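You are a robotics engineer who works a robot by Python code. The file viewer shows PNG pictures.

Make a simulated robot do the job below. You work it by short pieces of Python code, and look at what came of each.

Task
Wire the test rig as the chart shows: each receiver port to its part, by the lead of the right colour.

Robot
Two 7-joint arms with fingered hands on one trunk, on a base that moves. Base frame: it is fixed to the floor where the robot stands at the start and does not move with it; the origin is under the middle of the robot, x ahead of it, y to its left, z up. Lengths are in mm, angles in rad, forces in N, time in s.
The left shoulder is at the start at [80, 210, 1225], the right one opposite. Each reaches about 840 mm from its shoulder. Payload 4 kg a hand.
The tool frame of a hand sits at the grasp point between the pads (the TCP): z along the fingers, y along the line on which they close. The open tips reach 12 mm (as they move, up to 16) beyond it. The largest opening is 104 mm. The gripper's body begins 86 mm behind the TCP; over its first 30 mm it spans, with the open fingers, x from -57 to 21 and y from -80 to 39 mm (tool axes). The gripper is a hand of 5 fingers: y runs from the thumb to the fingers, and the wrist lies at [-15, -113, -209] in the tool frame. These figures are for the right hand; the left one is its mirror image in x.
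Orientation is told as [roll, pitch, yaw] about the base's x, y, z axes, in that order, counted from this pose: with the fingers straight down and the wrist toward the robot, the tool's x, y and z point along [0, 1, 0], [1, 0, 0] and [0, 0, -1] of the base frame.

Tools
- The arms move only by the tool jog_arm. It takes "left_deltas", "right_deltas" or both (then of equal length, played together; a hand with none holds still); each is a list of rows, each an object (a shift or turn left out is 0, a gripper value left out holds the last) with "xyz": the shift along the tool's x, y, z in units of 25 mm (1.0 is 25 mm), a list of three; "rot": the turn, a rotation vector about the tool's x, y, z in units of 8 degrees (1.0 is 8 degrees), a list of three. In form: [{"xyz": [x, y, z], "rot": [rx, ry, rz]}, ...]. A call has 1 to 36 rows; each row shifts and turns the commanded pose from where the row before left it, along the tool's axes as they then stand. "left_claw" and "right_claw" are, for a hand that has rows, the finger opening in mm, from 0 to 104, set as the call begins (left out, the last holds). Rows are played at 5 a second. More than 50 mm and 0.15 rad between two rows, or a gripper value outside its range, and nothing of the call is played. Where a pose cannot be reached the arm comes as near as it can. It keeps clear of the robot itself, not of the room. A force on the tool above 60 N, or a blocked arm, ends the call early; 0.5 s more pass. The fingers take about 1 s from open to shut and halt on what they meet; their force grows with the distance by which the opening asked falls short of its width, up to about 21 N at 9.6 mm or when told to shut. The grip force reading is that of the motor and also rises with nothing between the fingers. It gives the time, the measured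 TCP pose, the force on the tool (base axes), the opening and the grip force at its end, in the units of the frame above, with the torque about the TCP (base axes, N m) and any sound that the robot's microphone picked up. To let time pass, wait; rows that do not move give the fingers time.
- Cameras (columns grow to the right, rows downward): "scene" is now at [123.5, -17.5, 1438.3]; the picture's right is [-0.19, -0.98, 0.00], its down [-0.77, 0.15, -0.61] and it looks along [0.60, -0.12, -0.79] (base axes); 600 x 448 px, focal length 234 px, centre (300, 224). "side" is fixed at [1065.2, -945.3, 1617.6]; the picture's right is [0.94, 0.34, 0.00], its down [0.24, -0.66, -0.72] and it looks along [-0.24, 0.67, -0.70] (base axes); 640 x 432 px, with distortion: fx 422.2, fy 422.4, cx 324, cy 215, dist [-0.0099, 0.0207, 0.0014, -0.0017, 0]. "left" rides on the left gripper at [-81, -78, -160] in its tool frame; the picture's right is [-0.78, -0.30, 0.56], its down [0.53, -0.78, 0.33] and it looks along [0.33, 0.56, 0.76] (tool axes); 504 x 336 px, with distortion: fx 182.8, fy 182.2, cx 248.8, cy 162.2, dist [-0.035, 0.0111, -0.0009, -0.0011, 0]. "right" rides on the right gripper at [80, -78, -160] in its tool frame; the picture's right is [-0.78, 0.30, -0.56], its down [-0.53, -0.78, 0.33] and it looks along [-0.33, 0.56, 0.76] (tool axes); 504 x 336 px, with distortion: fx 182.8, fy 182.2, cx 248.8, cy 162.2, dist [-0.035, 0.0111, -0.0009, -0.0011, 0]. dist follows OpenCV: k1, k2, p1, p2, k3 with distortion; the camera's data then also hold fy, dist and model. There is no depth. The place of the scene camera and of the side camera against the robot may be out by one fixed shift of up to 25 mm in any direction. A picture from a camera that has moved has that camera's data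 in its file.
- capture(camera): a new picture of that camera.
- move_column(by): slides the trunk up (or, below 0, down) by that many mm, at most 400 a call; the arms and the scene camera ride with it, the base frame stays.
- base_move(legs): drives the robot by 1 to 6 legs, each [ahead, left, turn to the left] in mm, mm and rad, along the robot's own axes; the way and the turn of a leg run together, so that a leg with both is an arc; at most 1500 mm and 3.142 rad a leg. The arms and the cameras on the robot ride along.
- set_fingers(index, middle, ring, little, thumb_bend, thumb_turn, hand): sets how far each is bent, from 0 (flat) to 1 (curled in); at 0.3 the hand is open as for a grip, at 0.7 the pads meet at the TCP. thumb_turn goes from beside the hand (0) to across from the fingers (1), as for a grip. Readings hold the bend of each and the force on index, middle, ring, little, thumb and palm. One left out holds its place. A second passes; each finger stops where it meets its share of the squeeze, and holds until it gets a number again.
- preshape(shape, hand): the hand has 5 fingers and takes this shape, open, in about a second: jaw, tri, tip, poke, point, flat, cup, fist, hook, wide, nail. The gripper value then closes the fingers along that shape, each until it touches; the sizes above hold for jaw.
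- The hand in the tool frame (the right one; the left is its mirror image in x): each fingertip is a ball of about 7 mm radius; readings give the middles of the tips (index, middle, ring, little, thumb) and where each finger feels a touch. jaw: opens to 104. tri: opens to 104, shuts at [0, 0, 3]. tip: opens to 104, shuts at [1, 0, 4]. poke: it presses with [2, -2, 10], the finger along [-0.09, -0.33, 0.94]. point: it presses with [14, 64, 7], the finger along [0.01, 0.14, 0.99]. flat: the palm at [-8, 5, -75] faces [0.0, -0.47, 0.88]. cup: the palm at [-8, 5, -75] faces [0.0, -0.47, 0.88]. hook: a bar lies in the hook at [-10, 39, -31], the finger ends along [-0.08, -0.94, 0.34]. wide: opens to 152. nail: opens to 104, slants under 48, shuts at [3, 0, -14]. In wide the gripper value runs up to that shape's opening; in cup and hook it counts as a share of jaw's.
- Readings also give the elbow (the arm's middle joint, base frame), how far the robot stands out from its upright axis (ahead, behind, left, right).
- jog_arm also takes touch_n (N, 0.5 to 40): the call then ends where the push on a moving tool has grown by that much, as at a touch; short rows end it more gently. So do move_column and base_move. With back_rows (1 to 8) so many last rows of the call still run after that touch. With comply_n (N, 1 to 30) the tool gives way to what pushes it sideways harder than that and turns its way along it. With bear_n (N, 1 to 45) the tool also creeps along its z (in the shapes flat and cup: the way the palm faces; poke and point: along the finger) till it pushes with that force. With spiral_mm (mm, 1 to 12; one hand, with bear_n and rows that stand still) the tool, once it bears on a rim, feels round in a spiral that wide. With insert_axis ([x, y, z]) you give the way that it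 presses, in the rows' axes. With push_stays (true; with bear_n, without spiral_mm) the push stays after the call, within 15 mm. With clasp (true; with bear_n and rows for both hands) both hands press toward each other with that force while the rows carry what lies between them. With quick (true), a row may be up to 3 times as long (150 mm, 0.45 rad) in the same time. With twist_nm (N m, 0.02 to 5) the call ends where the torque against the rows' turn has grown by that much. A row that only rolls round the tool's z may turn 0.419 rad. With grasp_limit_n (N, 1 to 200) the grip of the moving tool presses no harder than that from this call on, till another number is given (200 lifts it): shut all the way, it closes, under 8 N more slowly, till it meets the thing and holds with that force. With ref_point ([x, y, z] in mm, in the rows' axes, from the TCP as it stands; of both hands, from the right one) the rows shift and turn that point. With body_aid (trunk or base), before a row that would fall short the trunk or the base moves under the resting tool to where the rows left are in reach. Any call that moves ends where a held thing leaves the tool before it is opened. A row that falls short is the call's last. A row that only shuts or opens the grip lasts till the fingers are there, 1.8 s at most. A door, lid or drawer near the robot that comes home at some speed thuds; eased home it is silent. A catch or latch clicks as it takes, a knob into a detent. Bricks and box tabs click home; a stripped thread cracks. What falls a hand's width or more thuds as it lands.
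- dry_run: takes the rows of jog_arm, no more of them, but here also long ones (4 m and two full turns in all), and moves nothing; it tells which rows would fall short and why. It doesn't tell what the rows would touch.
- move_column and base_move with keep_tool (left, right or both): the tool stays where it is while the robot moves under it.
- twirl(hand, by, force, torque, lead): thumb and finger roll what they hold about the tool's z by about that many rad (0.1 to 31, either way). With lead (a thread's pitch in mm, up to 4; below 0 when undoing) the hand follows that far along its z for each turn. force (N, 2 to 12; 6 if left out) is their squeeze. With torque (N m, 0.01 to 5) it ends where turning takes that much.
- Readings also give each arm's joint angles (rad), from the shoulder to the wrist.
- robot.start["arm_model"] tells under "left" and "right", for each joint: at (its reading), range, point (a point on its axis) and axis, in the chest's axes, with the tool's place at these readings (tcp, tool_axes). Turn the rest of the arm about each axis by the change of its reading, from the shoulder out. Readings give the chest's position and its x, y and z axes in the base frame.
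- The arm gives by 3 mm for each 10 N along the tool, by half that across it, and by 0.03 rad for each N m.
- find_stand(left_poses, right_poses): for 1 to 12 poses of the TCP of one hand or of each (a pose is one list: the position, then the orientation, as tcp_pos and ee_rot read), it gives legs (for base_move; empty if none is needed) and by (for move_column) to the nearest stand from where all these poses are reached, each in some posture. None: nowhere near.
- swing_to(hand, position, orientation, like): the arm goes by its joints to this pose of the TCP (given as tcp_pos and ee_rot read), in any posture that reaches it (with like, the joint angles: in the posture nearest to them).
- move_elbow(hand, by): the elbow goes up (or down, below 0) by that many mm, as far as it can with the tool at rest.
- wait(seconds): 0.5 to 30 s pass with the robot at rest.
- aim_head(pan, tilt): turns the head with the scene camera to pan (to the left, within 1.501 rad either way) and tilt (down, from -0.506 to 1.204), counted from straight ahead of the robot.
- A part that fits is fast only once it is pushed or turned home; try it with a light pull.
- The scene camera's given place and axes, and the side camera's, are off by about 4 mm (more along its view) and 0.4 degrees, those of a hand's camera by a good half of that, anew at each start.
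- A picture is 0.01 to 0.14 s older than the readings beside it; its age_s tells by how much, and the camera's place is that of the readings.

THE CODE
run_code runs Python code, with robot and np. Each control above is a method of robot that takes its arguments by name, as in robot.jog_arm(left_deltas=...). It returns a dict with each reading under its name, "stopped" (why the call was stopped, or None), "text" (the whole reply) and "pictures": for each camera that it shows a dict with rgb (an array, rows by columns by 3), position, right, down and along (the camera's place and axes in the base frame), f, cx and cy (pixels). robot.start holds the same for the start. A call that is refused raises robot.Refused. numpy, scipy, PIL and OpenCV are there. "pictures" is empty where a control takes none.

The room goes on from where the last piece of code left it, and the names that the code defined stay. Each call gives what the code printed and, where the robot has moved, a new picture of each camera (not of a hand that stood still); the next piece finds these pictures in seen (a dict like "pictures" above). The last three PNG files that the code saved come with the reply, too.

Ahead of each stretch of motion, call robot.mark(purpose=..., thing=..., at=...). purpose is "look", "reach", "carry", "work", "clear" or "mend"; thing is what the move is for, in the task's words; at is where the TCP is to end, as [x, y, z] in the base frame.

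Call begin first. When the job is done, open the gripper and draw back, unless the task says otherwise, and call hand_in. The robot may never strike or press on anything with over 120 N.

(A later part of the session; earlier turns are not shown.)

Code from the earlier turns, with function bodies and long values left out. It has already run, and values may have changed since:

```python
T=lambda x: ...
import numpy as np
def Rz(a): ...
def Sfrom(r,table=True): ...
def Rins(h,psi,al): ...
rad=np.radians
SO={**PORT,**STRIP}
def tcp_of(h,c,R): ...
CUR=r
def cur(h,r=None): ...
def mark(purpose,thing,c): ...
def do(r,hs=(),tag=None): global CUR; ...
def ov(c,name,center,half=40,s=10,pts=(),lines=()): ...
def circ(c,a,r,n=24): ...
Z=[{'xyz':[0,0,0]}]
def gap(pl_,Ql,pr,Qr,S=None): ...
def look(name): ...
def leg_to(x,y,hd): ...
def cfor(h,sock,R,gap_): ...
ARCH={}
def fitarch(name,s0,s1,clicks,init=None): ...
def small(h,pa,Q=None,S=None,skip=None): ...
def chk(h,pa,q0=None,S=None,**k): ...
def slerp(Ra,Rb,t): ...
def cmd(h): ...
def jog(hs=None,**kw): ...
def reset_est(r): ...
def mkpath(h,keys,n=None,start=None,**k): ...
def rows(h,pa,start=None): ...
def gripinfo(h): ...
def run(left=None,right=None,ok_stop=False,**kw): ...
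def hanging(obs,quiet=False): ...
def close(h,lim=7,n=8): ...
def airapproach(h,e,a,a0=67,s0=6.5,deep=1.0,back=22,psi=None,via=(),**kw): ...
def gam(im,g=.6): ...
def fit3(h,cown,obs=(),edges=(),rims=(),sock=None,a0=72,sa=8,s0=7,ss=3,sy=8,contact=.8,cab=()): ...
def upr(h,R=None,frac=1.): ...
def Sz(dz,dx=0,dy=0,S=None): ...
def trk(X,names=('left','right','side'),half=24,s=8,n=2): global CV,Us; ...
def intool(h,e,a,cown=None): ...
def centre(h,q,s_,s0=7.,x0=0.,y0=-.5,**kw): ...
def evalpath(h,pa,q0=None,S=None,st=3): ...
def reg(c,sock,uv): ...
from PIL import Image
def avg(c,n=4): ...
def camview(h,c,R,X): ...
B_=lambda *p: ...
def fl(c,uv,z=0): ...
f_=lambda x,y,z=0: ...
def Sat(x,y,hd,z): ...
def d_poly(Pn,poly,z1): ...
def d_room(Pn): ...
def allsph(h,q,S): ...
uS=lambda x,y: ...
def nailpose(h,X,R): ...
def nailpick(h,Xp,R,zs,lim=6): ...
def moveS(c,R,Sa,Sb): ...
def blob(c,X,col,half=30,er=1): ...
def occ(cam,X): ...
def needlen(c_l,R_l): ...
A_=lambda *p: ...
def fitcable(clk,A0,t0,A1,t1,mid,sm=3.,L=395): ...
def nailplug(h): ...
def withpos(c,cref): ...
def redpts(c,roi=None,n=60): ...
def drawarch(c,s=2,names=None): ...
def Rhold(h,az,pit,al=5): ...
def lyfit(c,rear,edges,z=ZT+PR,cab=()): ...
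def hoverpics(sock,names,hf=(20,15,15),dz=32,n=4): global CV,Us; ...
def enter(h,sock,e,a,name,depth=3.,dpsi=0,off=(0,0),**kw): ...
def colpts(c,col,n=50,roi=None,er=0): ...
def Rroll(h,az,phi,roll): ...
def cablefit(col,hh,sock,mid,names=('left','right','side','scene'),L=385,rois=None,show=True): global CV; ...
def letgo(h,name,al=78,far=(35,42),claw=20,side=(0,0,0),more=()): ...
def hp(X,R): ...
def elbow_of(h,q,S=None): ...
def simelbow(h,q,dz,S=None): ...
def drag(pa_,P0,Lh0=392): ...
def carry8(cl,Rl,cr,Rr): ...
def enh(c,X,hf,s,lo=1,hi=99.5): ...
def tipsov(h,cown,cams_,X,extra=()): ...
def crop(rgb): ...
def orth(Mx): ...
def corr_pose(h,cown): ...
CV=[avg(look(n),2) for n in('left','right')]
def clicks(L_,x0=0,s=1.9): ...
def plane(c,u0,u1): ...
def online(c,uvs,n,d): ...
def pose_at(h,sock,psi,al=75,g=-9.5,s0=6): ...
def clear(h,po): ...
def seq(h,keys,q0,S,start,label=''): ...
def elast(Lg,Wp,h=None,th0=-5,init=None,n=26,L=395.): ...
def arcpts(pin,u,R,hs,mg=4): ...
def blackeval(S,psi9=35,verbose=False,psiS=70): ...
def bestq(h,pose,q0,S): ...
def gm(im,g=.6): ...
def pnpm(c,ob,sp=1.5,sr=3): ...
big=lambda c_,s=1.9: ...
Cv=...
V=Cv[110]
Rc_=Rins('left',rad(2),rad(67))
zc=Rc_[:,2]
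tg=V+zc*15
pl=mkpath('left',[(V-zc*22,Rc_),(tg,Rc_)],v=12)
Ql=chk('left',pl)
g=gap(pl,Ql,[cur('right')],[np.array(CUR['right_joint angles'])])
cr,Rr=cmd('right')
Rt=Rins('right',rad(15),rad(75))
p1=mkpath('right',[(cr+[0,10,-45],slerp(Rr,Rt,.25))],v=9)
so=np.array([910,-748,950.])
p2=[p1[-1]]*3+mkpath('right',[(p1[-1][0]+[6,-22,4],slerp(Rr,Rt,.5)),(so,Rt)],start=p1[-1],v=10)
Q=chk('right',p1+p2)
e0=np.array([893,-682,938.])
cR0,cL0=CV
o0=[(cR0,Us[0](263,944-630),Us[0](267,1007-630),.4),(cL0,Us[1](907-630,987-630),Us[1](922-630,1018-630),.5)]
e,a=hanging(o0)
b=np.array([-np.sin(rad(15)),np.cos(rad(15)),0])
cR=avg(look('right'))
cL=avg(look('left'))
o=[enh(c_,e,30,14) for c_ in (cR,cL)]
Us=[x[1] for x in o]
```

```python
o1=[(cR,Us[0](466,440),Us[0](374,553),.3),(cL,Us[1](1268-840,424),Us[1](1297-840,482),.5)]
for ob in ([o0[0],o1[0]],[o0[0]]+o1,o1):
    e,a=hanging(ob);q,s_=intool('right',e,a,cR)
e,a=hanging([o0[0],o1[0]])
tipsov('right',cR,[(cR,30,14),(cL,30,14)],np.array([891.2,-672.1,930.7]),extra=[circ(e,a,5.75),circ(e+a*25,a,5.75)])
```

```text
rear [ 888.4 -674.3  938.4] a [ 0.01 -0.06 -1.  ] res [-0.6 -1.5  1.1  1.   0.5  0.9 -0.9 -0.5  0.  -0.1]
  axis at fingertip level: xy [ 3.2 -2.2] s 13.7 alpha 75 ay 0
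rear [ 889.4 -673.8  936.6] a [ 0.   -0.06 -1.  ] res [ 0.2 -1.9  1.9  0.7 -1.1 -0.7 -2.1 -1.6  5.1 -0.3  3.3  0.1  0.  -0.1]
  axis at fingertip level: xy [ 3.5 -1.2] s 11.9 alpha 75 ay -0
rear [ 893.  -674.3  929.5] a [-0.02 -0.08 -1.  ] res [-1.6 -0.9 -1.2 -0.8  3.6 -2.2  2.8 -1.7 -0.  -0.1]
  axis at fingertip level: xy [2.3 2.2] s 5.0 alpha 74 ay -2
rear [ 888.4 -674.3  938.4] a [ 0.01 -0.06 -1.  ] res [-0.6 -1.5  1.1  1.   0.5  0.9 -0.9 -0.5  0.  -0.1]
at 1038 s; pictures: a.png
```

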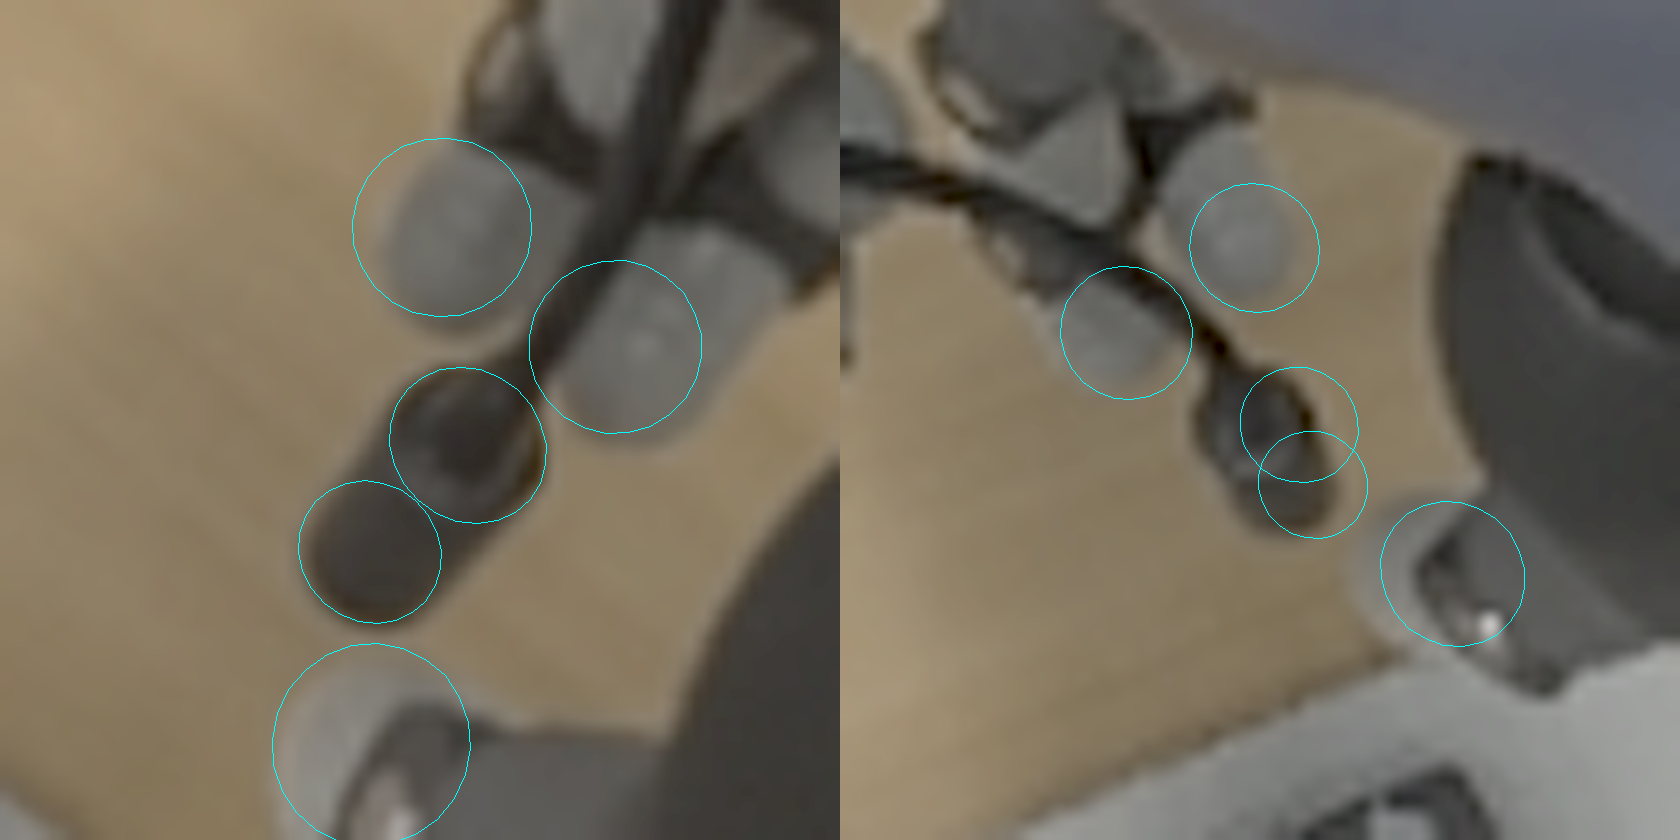

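```python
o2=[(cR,Us[0](466-16,440-14),Us[0](374-16,553-14),.3),(cL,Us[1](428+22,424+10),Us[1](457+22,482+10),.4)]
e2,a2=hanging(o2);q,s_=intool('right',e2,a2,cR)
cS=avg(look('side'),8);cC=avg(look('scene'),8)
cc,R=corr_pose('right',cR);p=tcp_of('right',cc,R);ft=[p+R@np.array(CUR['right_fingertips'][i]) for i in (0,1,4)]
o=[]
for c_ in (cS,cC):
    im=ov(c_,None,e2,15,24)[0];im2=ov(c_,None,e2,15,24,pts=ft,lines=[circ(e2,a2,5.75),circ(e2+a2*25,a2,5.75)])[0];o.append(np.vstack([gam(im),gam(im2)]))
Image.fromarray(np.hstack(o)).save('a.png');print(T(cR['position']).round(),T(cL['position']).round())
```

```text
rear [ 887.9 -672.3  939.8] a [ 0.01 -0.08 -1.  ] res [-0.3 -0.4 -0.   0.3  1.  -0.2 -0.4 -0.3  0.  -0.1]
  axis at fingertip level: xy [ 4.9 -2.3] s 14.8 alpha 74 ay -0
[ 806. -658. 1098.] [ 820. -643. 1195.]
at 1038 s; pictures: a.png
```

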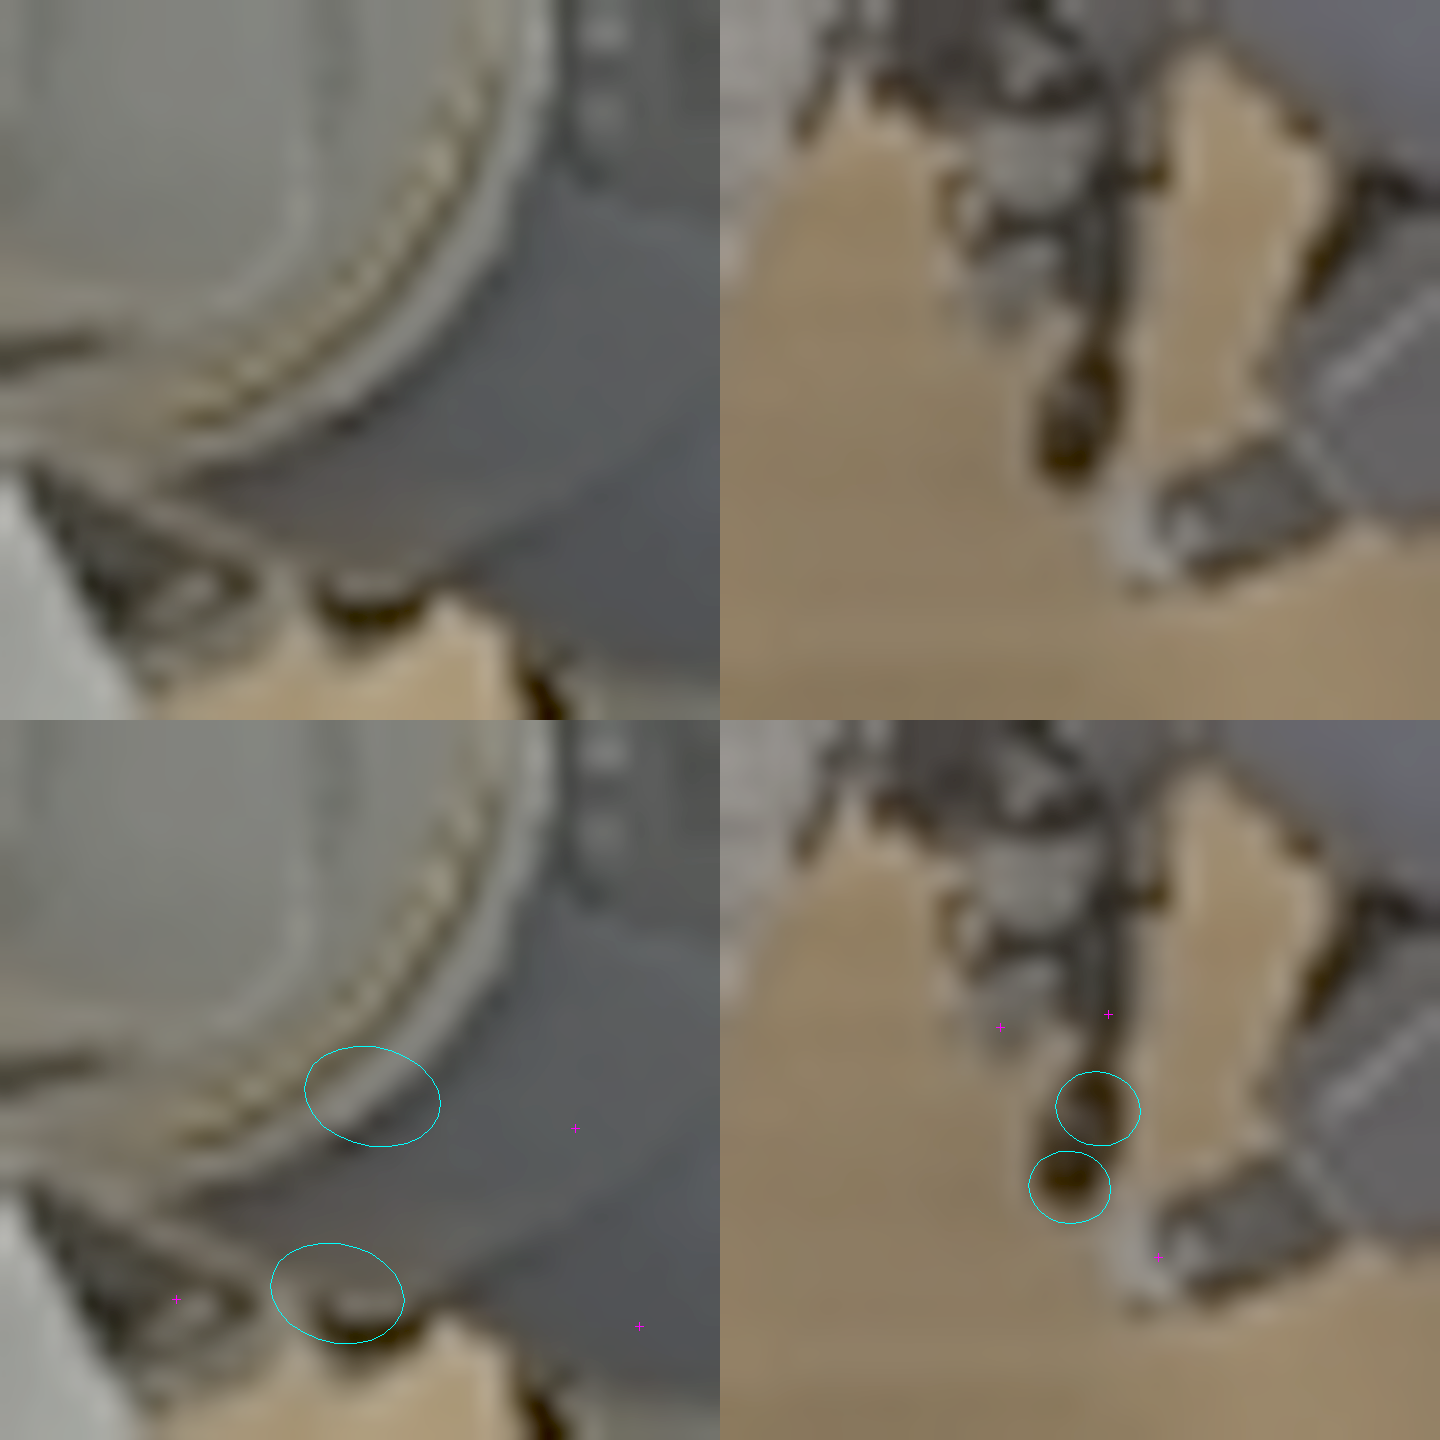

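```python
q=np.array([4.2,-1.8]);s_=13.2
centre('right',q,s_,s0=6.,x0=-.5,y0=0)
close('right',7)
cR=avg(look('right'));cL=avg(look('left'));cS=avg(look('side'))
e=np.array([888.7,-673.3,938])
o=[enh(cR,e,20,16),enh(cL,e,20,16),enh(cS,e,20,16)];Us=[x[1] for x in o]
Image.fromarray(np.hstack([gam(x[0]) for x in o])).save('a.png')
```

```text
right c [ 888.8 -673.7  933.6] sw 8 jm 0.39 armcl 212 F [ 0.6 -0.2 -1.4] w 24.9 ff [0.0, 0.1]
right c [ 888.9 -673.7  933.5] sw 8 jm 0.39 armcl 212 F [0.  0.  0.5] w 3.1 ff [0.6, 6.0]
  tips [[8.4, 2.9, 3.1], [-9.3, 10.0, 4.0], [0.9, -9.1, 3.1]] touch [[5.1, 3.9, 1.7], [-6.1, 6.6, 4.9], None, None, [0.0, -4.1, 3.4]] [0.6, 5.3, 0.0, 0.0, 6.0, 0.0]
at 1042 s; pictures: scene, right, side, a.png
```

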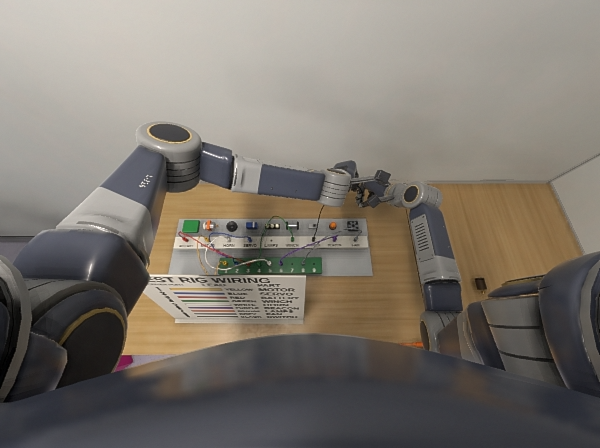

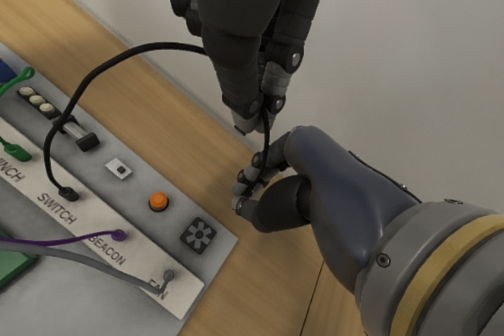

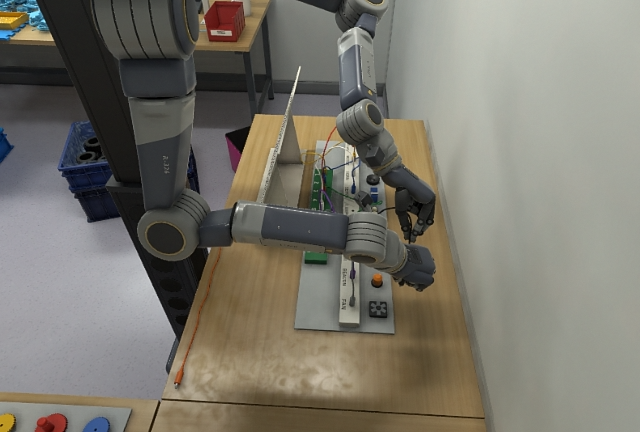

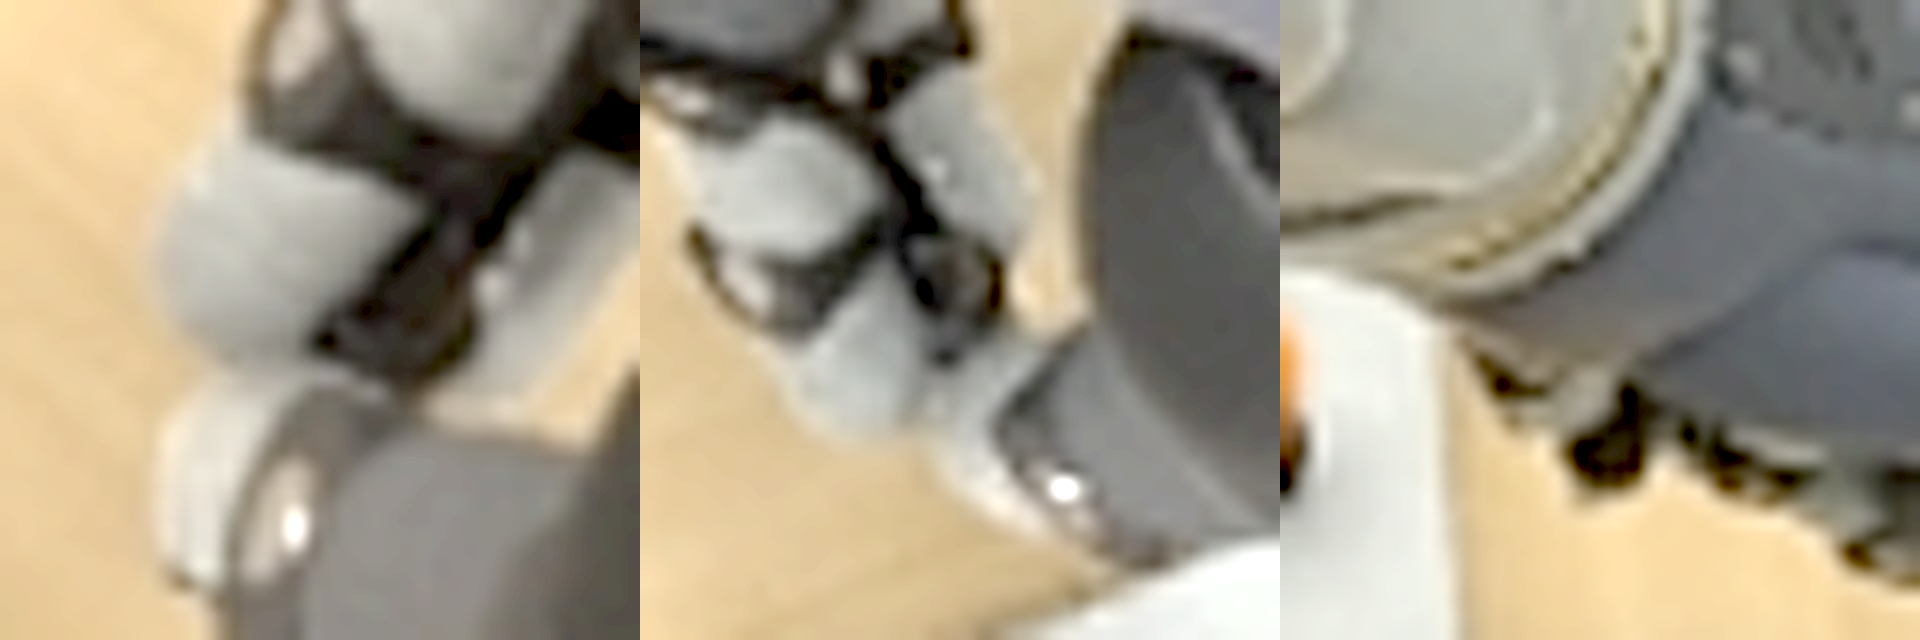

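```python
U,V_,W_=Us
e,a=fit3('right',cR,obs=[(cL,V_(305+22*16/14,290+11),0,.8),(cS,W_(323,457),25,.8)],rims=[(cR,U(400-16,388-14),0,.4),(cR,U(472-16,330-14),0,.4),(cR,U(325-16,350-14),0,.6)],a0=75,s0=5,ss=2.5)
tipsov('right',cR,[(cR,20,16),(cL,20,16),(cS,20,16)],np.array([888.7,-673.3,938]),extra=[circ(e,a,5.75),circ(e+a*25,a,5.75)])
```

```text
right alpha 74.7 ay -1.8 s 5.8 rear(tool) [-0.1  1.8 -2.6] a [-0.03 -0.07 -1.  ] tip-hole  sd [1.8 2.5 1.4] 
  res [-0.8 -0.9  0.6  0.  -0.   0.4 -0.2  1.4  1.3  0.8  0.3 -0.  -0.2]
at 1042 s; pictures: a.png
```

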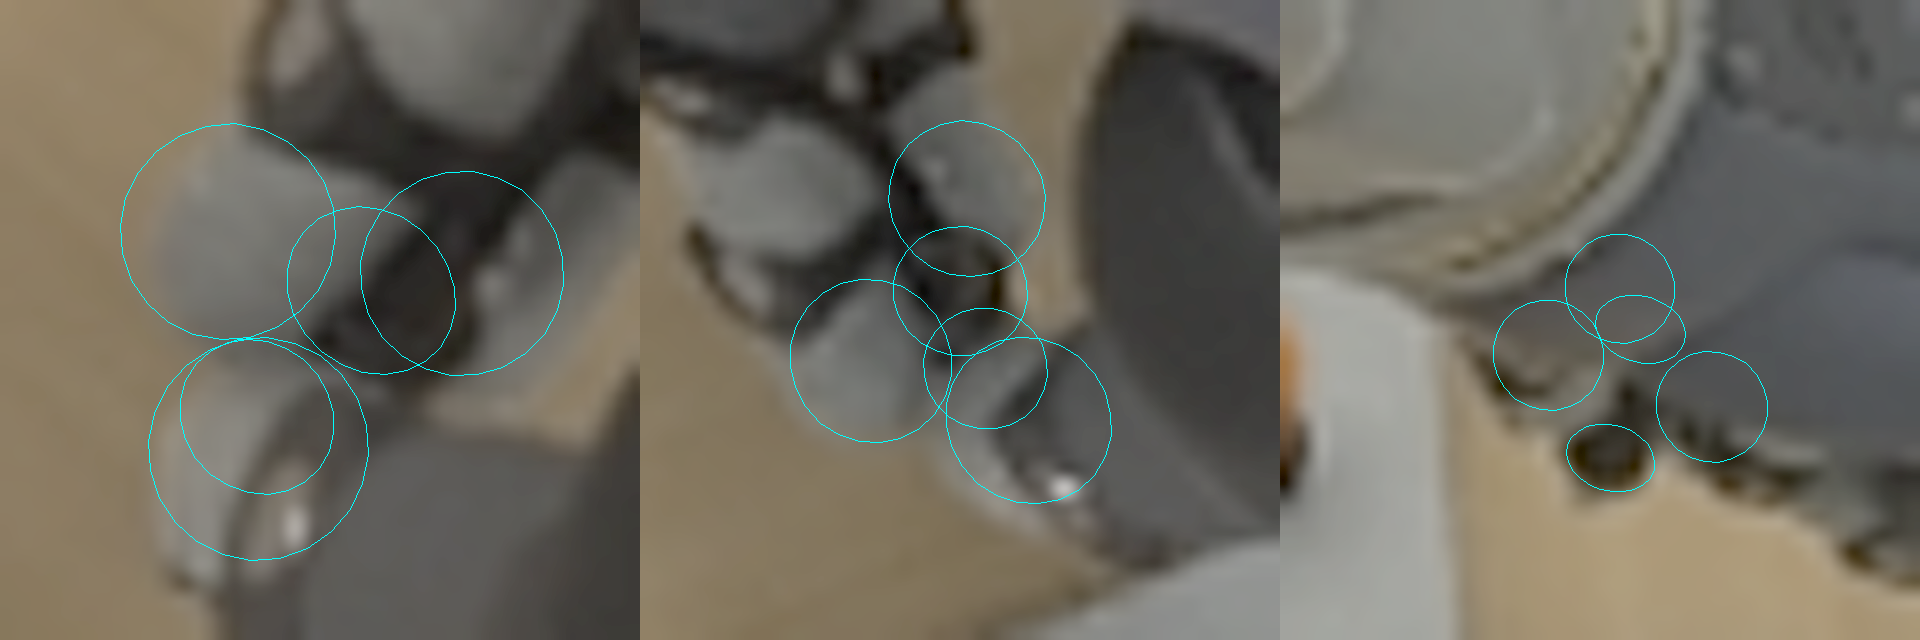

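```python
cl,Rl=cmd('left');cr,Rr=cmd('right')
pl=[(cl,Rl)]*3;pl+=mkpath('left',[(cl-Rl[:,2]*32,Rl),(cl-Rl[:,2]*32+[12,70,70],Rl),(np.array([925,-430,1130.]),Rl)],start=pl[-1],v=22)
Ru=upr('right');psi_now=np.degrees(np.arctan2(Ru[1,1],Ru[0,1]));print('psi now',psi_now)
R1=Rz(rad(22-psi_now))@Ru;R2=Rz(rad(35-psi_now))@Ru;c2=cfor('right',9,R2,27)
pr=[(cr,Rr)]*9;pr+=mkpath('right',[(np.array([870,-665,1030.]),R1)],start=pr[-1],v=13)
n=max(len(pl),len(pr));pl+=pl[-1:]*(n-len(pl));pr+=pr[-1:]*(n-len(pr))
Ql=chk('left',pl);Qr=chk('right',pr);print(gap(pl,Ql,pr,Qr),n)
S2=Sz(0,-90,0);st=(pr[-1][0]-[90,0,0],R1)
p3=mkpath('right',[(np.array([705,-650,1010.]),slerp(R1,R2,.3)),(np.array([672,-605,935.]),slerp(R1,R2,.7)),(np.array([680,-555,888.]),R2),(c2,R2)],start=st,v=14)
ev,Q3=evalpath('right',p3+[(c2-[0,0,36],R2)],Qr[-1],S2);print(ev,Q3[-1]);print([clear('right',p_) for p_ in p3+[(c2-[0,0,36],R2)]]);small('right',p3,Q3,S2)
```

```text
psi now 14.95897783113196
left n 19 armcl 133 handcl 79 jm 0.63 err 0.0 sw [112, 112, 107, 103, 101, 101, 101] qend [ 0.69  1.46 -1.93  1.83  0.68 -0.75  1.68]
  rig 192@0 table 222 {}
right n 19 armcl 209 handcl 109 jm 0.36 err 0.0 sw [9, 9, 9, 9, 9, 10, 12] qend [ 1.5   0.34 -1.42  1.72  0.83 -1.22 -0.36]
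  rig 117@0 table 138 {}
19 19
{'j2': 0.72, 'jm': -0.01, 'q6': 0.55, 'arm': 100, 'body': 87, 'hcl': 35, 'err': 0.0, 'dq': 0.22} [ 1.61  0.28 -2.16  1.27  0.88 -0.55 -0.52]
[({}, 202), ({}, 199), ({}, 195), ({}, 190), ({}, 186), ({}, 181), ({}, 173), ({}, 166), ({}, 158), ({}, 149), ({}, 140), ({}, 131), ({}, 122), ({}, 115), ({}, 107), ({}, 98), ({}, 90), ({}, 82), ({'purple': 17}, 71), ({'purple': 7, 'grey': 11}, 59), ({'purple': -4, 'grey': -1}, 47), ({'purple': -9, 'grey': -8}, 38), ({'purple': -8, 'grey': -5}, 35), ({'purple': 12, 'grey': 2}, 35)]
  rig 42@22 table 85 {'purple': '-9@21', 'grey': '-8@21'}
at 1042 s; pictures: none, as the robot has not moved
```

```python
for dx,dy in ((-90,0),(-120,0),(-140,0),(-120,-30)):
  for ps,g_ in ((28,20),(35,20)):
    R2=Rz(rad(ps-psi_now))@Ru;c2=cfor('right',9,R2,g_)
    S2=Sz(0,dx,dy);st=(pr[-1][0]+[dx,dy,0],R1)
    p3=mkpath('right',[(np.array([700,-640,1005.]),slerp(R1,R2,.3)),(np.array([680,-600,925.]),slerp(R1,R2,.7)),(np.array([686,-555,876.]),R2),(c2,R2)],start=st,v=14)
    pp=p3+[(c2-[0,0,g_+9.5],R2)];ev,Q3=evalpath('right',pp,Qr[-1],S2);print(dx,dy,ps,ev,Q3[-1].round(2),[clear('right',p_) for p_ in pp[-3:]])
```

```text
-90 0 28 {'j2': 0.71, 'jm': -0.01, 'q6': 0.47, 'arm': 90, 'body': 87, 'hcl': 24, 'err': 0.0, 'dq': 0.22} [ 1.73  0.28 -2.3   1.3   0.71 -0.47 -0.27] [({'purple': -1, 'grey': -7}, 27), ({'purple': -3, 'grey': -6}, 24), ({'purple': 13, 'grey': 4}, 24)]
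-90 0 35 {'j2': 0.69, 'jm': -0.01, 'q6': 0.55, 'arm': 100, 'body': 87, 'hcl': 35, 'err': 0.0, 'dq': 0.21} [ 1.61  0.28 -2.16  1.27  0.88 -0.55 -0.52] [({'purple': -4, 'grey': -7}, 39), ({'purple': -3, 'grey': -8}, 35), ({'purple': 12, 'grey': 2}, 35)]
-120 0 28 {'j2': 0.54, 'jm': -0.01, 'q6': 0.59, 'arm': 90, 'body': 61, 'hcl': 24, 'err': 0.0, 'dq': 0.21} [ 1.73  0.14 -2.09  1.23  0.74 -0.59 -0.5 ] [({'purple': -1, 'grey': -7}, 27), ({'purple': -3, 'grey': -6}, 24), ({'purple': 13, 'grey': 4}, 24)]
-120 0 35 {'j2': 0.5, 'jm': -0.01, 'q6': 0.72, 'arm': 102, 'body': 46, 'hcl': 35, 'err': 0.0, 'dq': 0.2} [ 1.65  0.05 -1.85  1.19  0.78 -0.74 -0.79] [({'purple': -4, 'grey': -7}, 39), ({'purple': -3, 'grey': -8}, 35), ({'purple': 12, 'grey': 2}, 35)]
-140 0 28 {'j2': 0.41, 'jm': -0.01, 'q6': 0.69, 'arm': 92, 'body': 33, 'hcl': 24, 'err': 0.0, 'dq': 0.17} [ 1.8  -0.02 -1.93  1.17  0.68 -0.7  -0.7 ] [({'purple': -1, 'grey': -7}, 27), ({'purple': -3, 'grey': -6}, 24), ({'purple': 13, 'grey': 4}, 24)]
-140 0 35 {'j2': 0.35, 'jm': -0.01, 'q6': 0.84, 'arm': 105, 'body': 8, 'hcl': 35, 'err': 0.0, 'dq': 0.17} [ 1.88 -0.18 -1.74  1.13  0.6  -0.89 -1.01] [({'purple': -4, 'grey': -7}, 39), ({'purple': -3, 'grey': -8}, 35), ({'purple': 12, 'grey': 2}, 35)]
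-120 -30 28 {'j2': 0.47, 'jm': -0.01, 'q6': 0.58, 'arm': 90, 'body': 50, 'hcl': 24, 'err': 0.0, 'dq': 0.19} [ 1.78  0.07 -2.15  1.21  0.63 -0.58 -0.44] [({'purple': -1, 'grey': -7}, 27), ({'purple': -3, 'grey': -6}, 24), ({'purple': 13, 'grey': 4}, 24)]
-120 -30 35 {'j2': 0.44, 'jm': -0.01, 'q6': 0.71, 'arm': 100, 'body': 35, 'hcl': 35, 'err': 0.0, 'dq': 0.18} [ 1.75 -0.01 -1.97  1.17  0.7  -0.72 -0.74] [({'purple': -4, 'grey': -7}, 39), ({'purple': -3, 'grey': -8}, 35), ({'purple': 12, 'grey': 2}, 35)]
at 1042 s; pictures: none, as the robot has not moved
```

```python
mark('carry','black lead to port 9',np.array([775,-665,1030.]))
r=run(left=pl,right=pr,left_claw=34);gripinfo('right')
assert r['right_finger forces'][4]>3
leg=leg_to(334,-471,0.);print(leg)
r=do(robot.base_move(legs=[leg]),['left','right']);reset_est(r);gripinfo('right');print(Sfrom(CUR)[0],CUR['right_joint angles'])
R2=Rz(rad(32-psi_now))@Ru;c2=cfor('right',9,R2,22)
p3=mkpath('right',[(np.array([700,-640,1005.]),slerp(R1,R2,.3)),(np.array([680,-600,925.]),slerp(R1,R2,.7)),(np.array([686,-555,878.]),R2),(c2,R2)],v=14)
pp=p3+[(c2-[0,0,32],R2)];ev,Q3=evalpath('right',pp);print(ev,Q3[::3].round(2))
d=robot.dry_run(right_deltas=rows('right',pp));print(d['text'][:500])
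```

```text
left c [ 925.9 -429.7 1130.8] sw 101 jm 0.64 armcl 174 F [0.3 0.7 0.2] w 34.7 ff [0.0, 0.1]
right c [ 870.7 -664.  1030.2] sw 12 jm 0.35 armcl 222 F [-0.1 -0.1  0.2] w 3.1 ff [0.5, 3.2]
  err {'left': [0.9, 0.3, 0.8], 'right': [0.7, 1.0, 0.2]}
  tips [[8.1, 4.0, 3.4], [-8.8, 10.2, 4.0], [-0.5, -10.8, 3.1]] touch [[5.2, 3.8, 1.5], [-6.1, 5.9, 5.2], None, None, [-1.1, -4.9, 3.7]] [0.5, 3.0, 0.0, 0.1, 3.2, 0.1]
[-91.26921395508562, 1.3953393046830345, -0.0008032458610234827]
left c [ 831.8 -427.9 1131.2] sw 101 jm 0.64 armcl 183 F [-0.  -0.4 -1.1] w 34.7 ff [0.0, 0.0]
right c [ 776.6 -664.7 1030.6] sw 12 jm 0.36 armcl 264 F [-0.3 -0.3  0.3] w 3.7 ff [0.9, 3.8]
  tips [[8.3, 4.4, 2.9], [-8.8, 10.2, 4.0], [1.3, -10.7, 3.3]] touch [[6.0, 4.2, 2.3], [-5.6, 5.6, 5.1], None, None, [-0.1, -4.4, 4.3]] [0.9, 4.4, 0.0, 0.0, 3.8, 0.0]
[ 336.01 -468.76 1437.9 ] [1.511, 0.332, -1.433, 1.726, 0.822, -1.223, -0.363]
{'j2': 0.68, 'jm': -0.01, 'q6': 0.53, 'arm': 95, 'body': 84, 'hcl': 30, 'err': 0.0, 'dq': 0.21} [[ 1.53  0.32 -1.45  1.73  0.82 -1.22 -0.37]
 [ 1.88  0.45 -1.89  1.83  0.88 -1.1  -0.32]
 [ 1.88  0.66 -2.12  1.87  0.94 -0.87 -0.2 ]
 [ 1.88  0.67 -2.23  1.82  0.93 -0.75 -0.21]
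 [ 1.87  0.63 -2.32  1.71  0.91 -0.65 -0.26]
 [ 1.81  0.55 -2.34  1.58  0.91 -0.58 -0.32]
 [ 1.75  0.45 -2.32  1.47  0.87 -0.55 -0.35]
 [ 1.71  0.32 -2.25  1.41  0.76 -0.59 -0.33]]
every row is in reach
right fingertips at the last pose, as now bent (base frame): [[820.0, -285.0, 844.0], [837.0, -292.0, 838.0], [851.0, -327.0, 899.0], [860.0, -336.0, 901.0], [817.0, -301.0, 841.0]]
at 1049 s; pictures: scene, right, left, side
```

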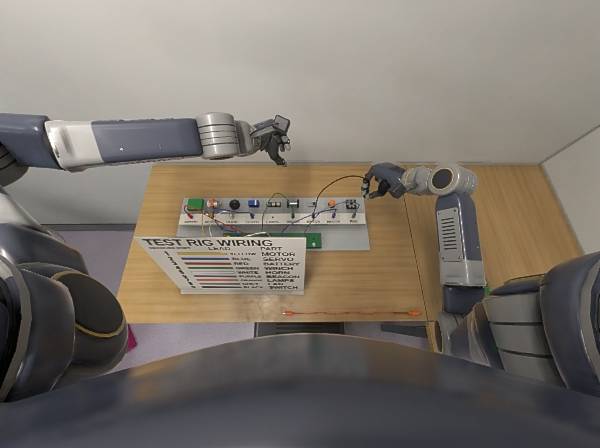

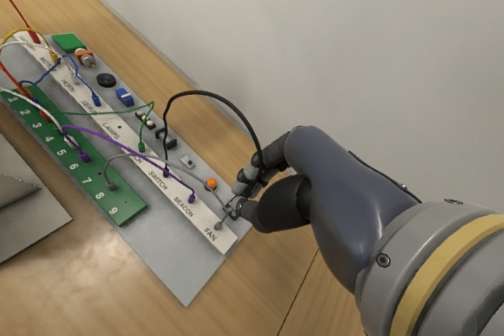

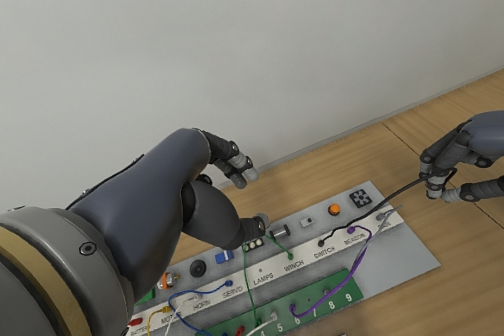

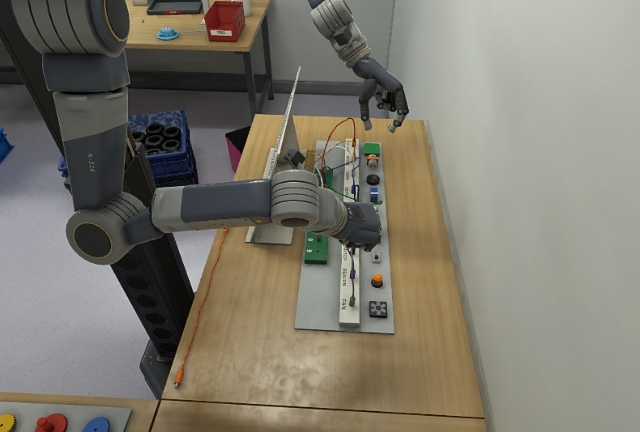

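```python
cL=avg(look('left'));cR=avg(look('right'));cC=avg(look('scene'))
fitarch('purple',6,'BEACON',[(cL,colpts(cL,'purple',40,roi=(285,215,400,322))),(cR,colpts(cR,'purple',40,roi=(55,115,200,205)))])
X=np.array([750,-540,900.]);o=[ov(cL,None,X,(80,65),6,lines=[ARCH['purple'],ARCH['grey']]),ov(cR,None,X,(85,65),6,lines=[ARCH['purple'],ARCH['grey']])];Us=[x[1] for x in o]
Image.fromarray(np.hstack([gam(x[0]) for x in o])).save('a.png')
print([clear('right',p_) for p_ in pp[-8:]])
```

```text
purple rms px 1.5 [[704, -413, 903], [714, -458, 969], [739, -529, 980], [749, -554, 975], [748, -546, 972], [752, -554, 968], [760, -571, 956], [774, -587, 924]]
[({}, 87), ({}, 78), ({'purple': 17}, 67), ({'purple': 9, 'grey': 12}, 56), ({'purple': 0, 'grey': 0}, 43), ({'purple': -5, 'grey': -8}, 34), ({'purple': -6, 'grey': -6}, 30), ({'purple': 13, 'grey': 3}, 30)]
at 1049 s; pictures: a.png
```

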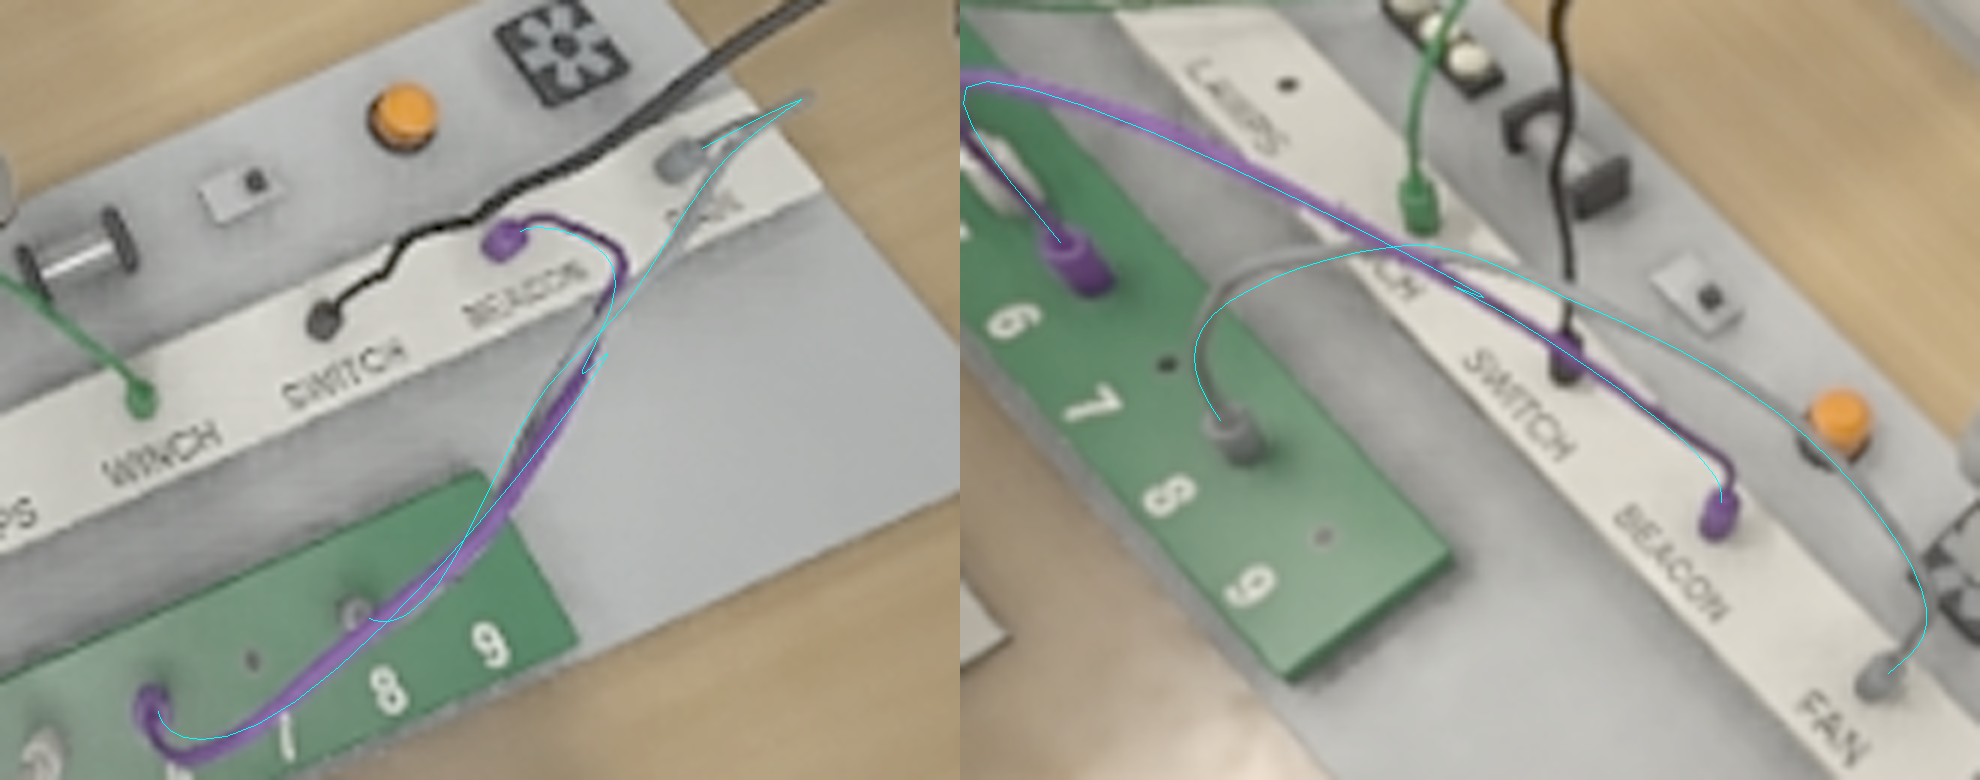

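```python
mark('carry','black lead to port 9',c2)
r=run(right=p3);gripinfo('right');print(CUR['right_joint angles'])
cR=avg(look('right'),6);cS=avg(look('side'));cL=avg(look('left'));cC=avg(look('scene'));X=SO[9]+[0,0,32]
o=[enh(cR,X,25,18),enh(cL,X,15,15),enh(cS,X,15,15),enh(cC,X,15,15)];Us=[x[1] for x in o]
Image.fromarray(gam(np.hstack([o[0][0],np.vstack([o[1][0],o[2][0]]),np.vstack([o[3][0],o[3][0]*0])]))).save('a.png')
```

```text
right c [ 703.3 -517.3  873.9] sw 51 jm 0.36 armcl 94 F [ 0.5 -0.2 -0.8] w 0.0 ff [2.6, 6.3]
  err {'right': [0.1, 1.4, 0.3]}
  tips [[8.5, 2.1, 3.4], [-9.0, 9.2, 5.1], [2.3, -8.4, 3.6]] touch [[6.0, 3.2, 4.3], [-5.8, 6.5, 5.2], None, None, [0.1, -2.4, 4.2]] [2.6, 6.4, 0.0, 0.0, 6.3, 0.0]
[1.408, 0.468, -2.203, 1.415, 0.709, -0.468, -0.012]
at 1054 s; pictures: scene, right, side, a.png
```

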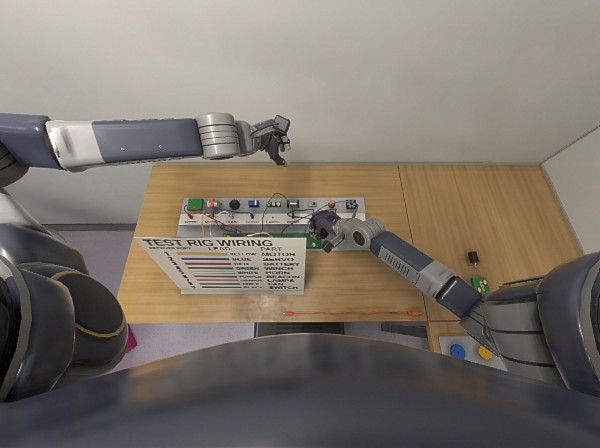

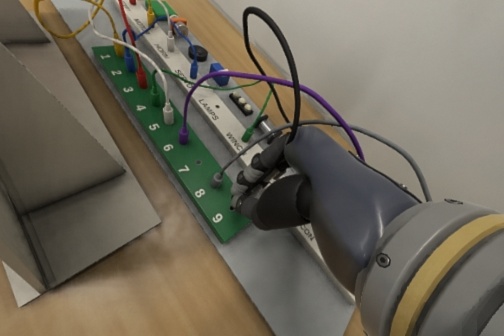

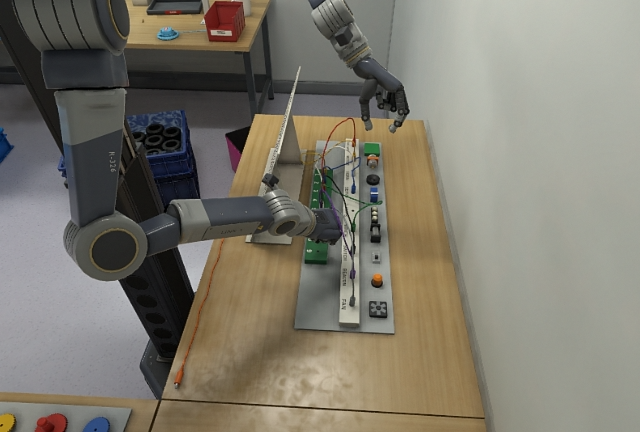

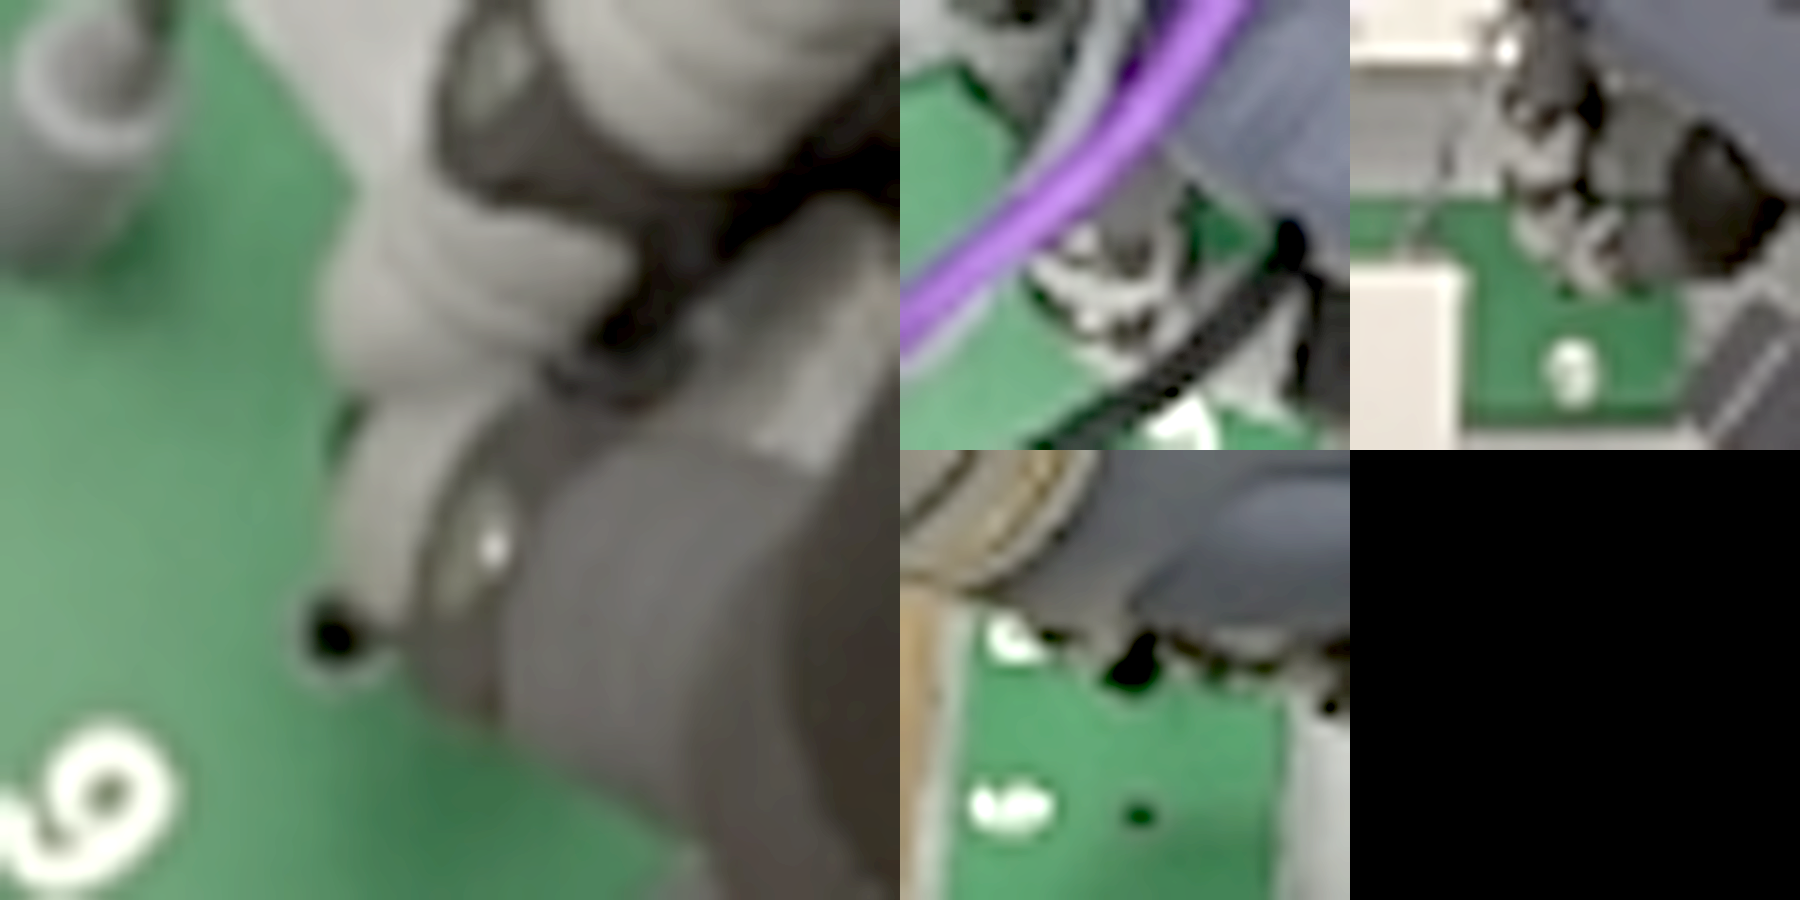

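```python
uR=Us[0](335,637);cR=avg(look('right'),10);cS=avg(look('side'),10)
pR=reg(cR,9,uR);pS=reg(cS,9,Us[2](240,365))
X2=SO[9]+[0,0,44];X3=SO[9]+[0,0,22]
o=[enh(pR,X2,14,32,0,90),enh(pS,X3,11,40)];Us=[x[1] for x in o]
Image.fromarray(np.hstack([gm(o[0][0])[:880],gam(o[1][0])])).save('a.png')
```

```text
reg shift [0.6 1.4 0.3]
reg shift [0.1 0.1 0.1]
at 1054 s; pictures: a.png
```

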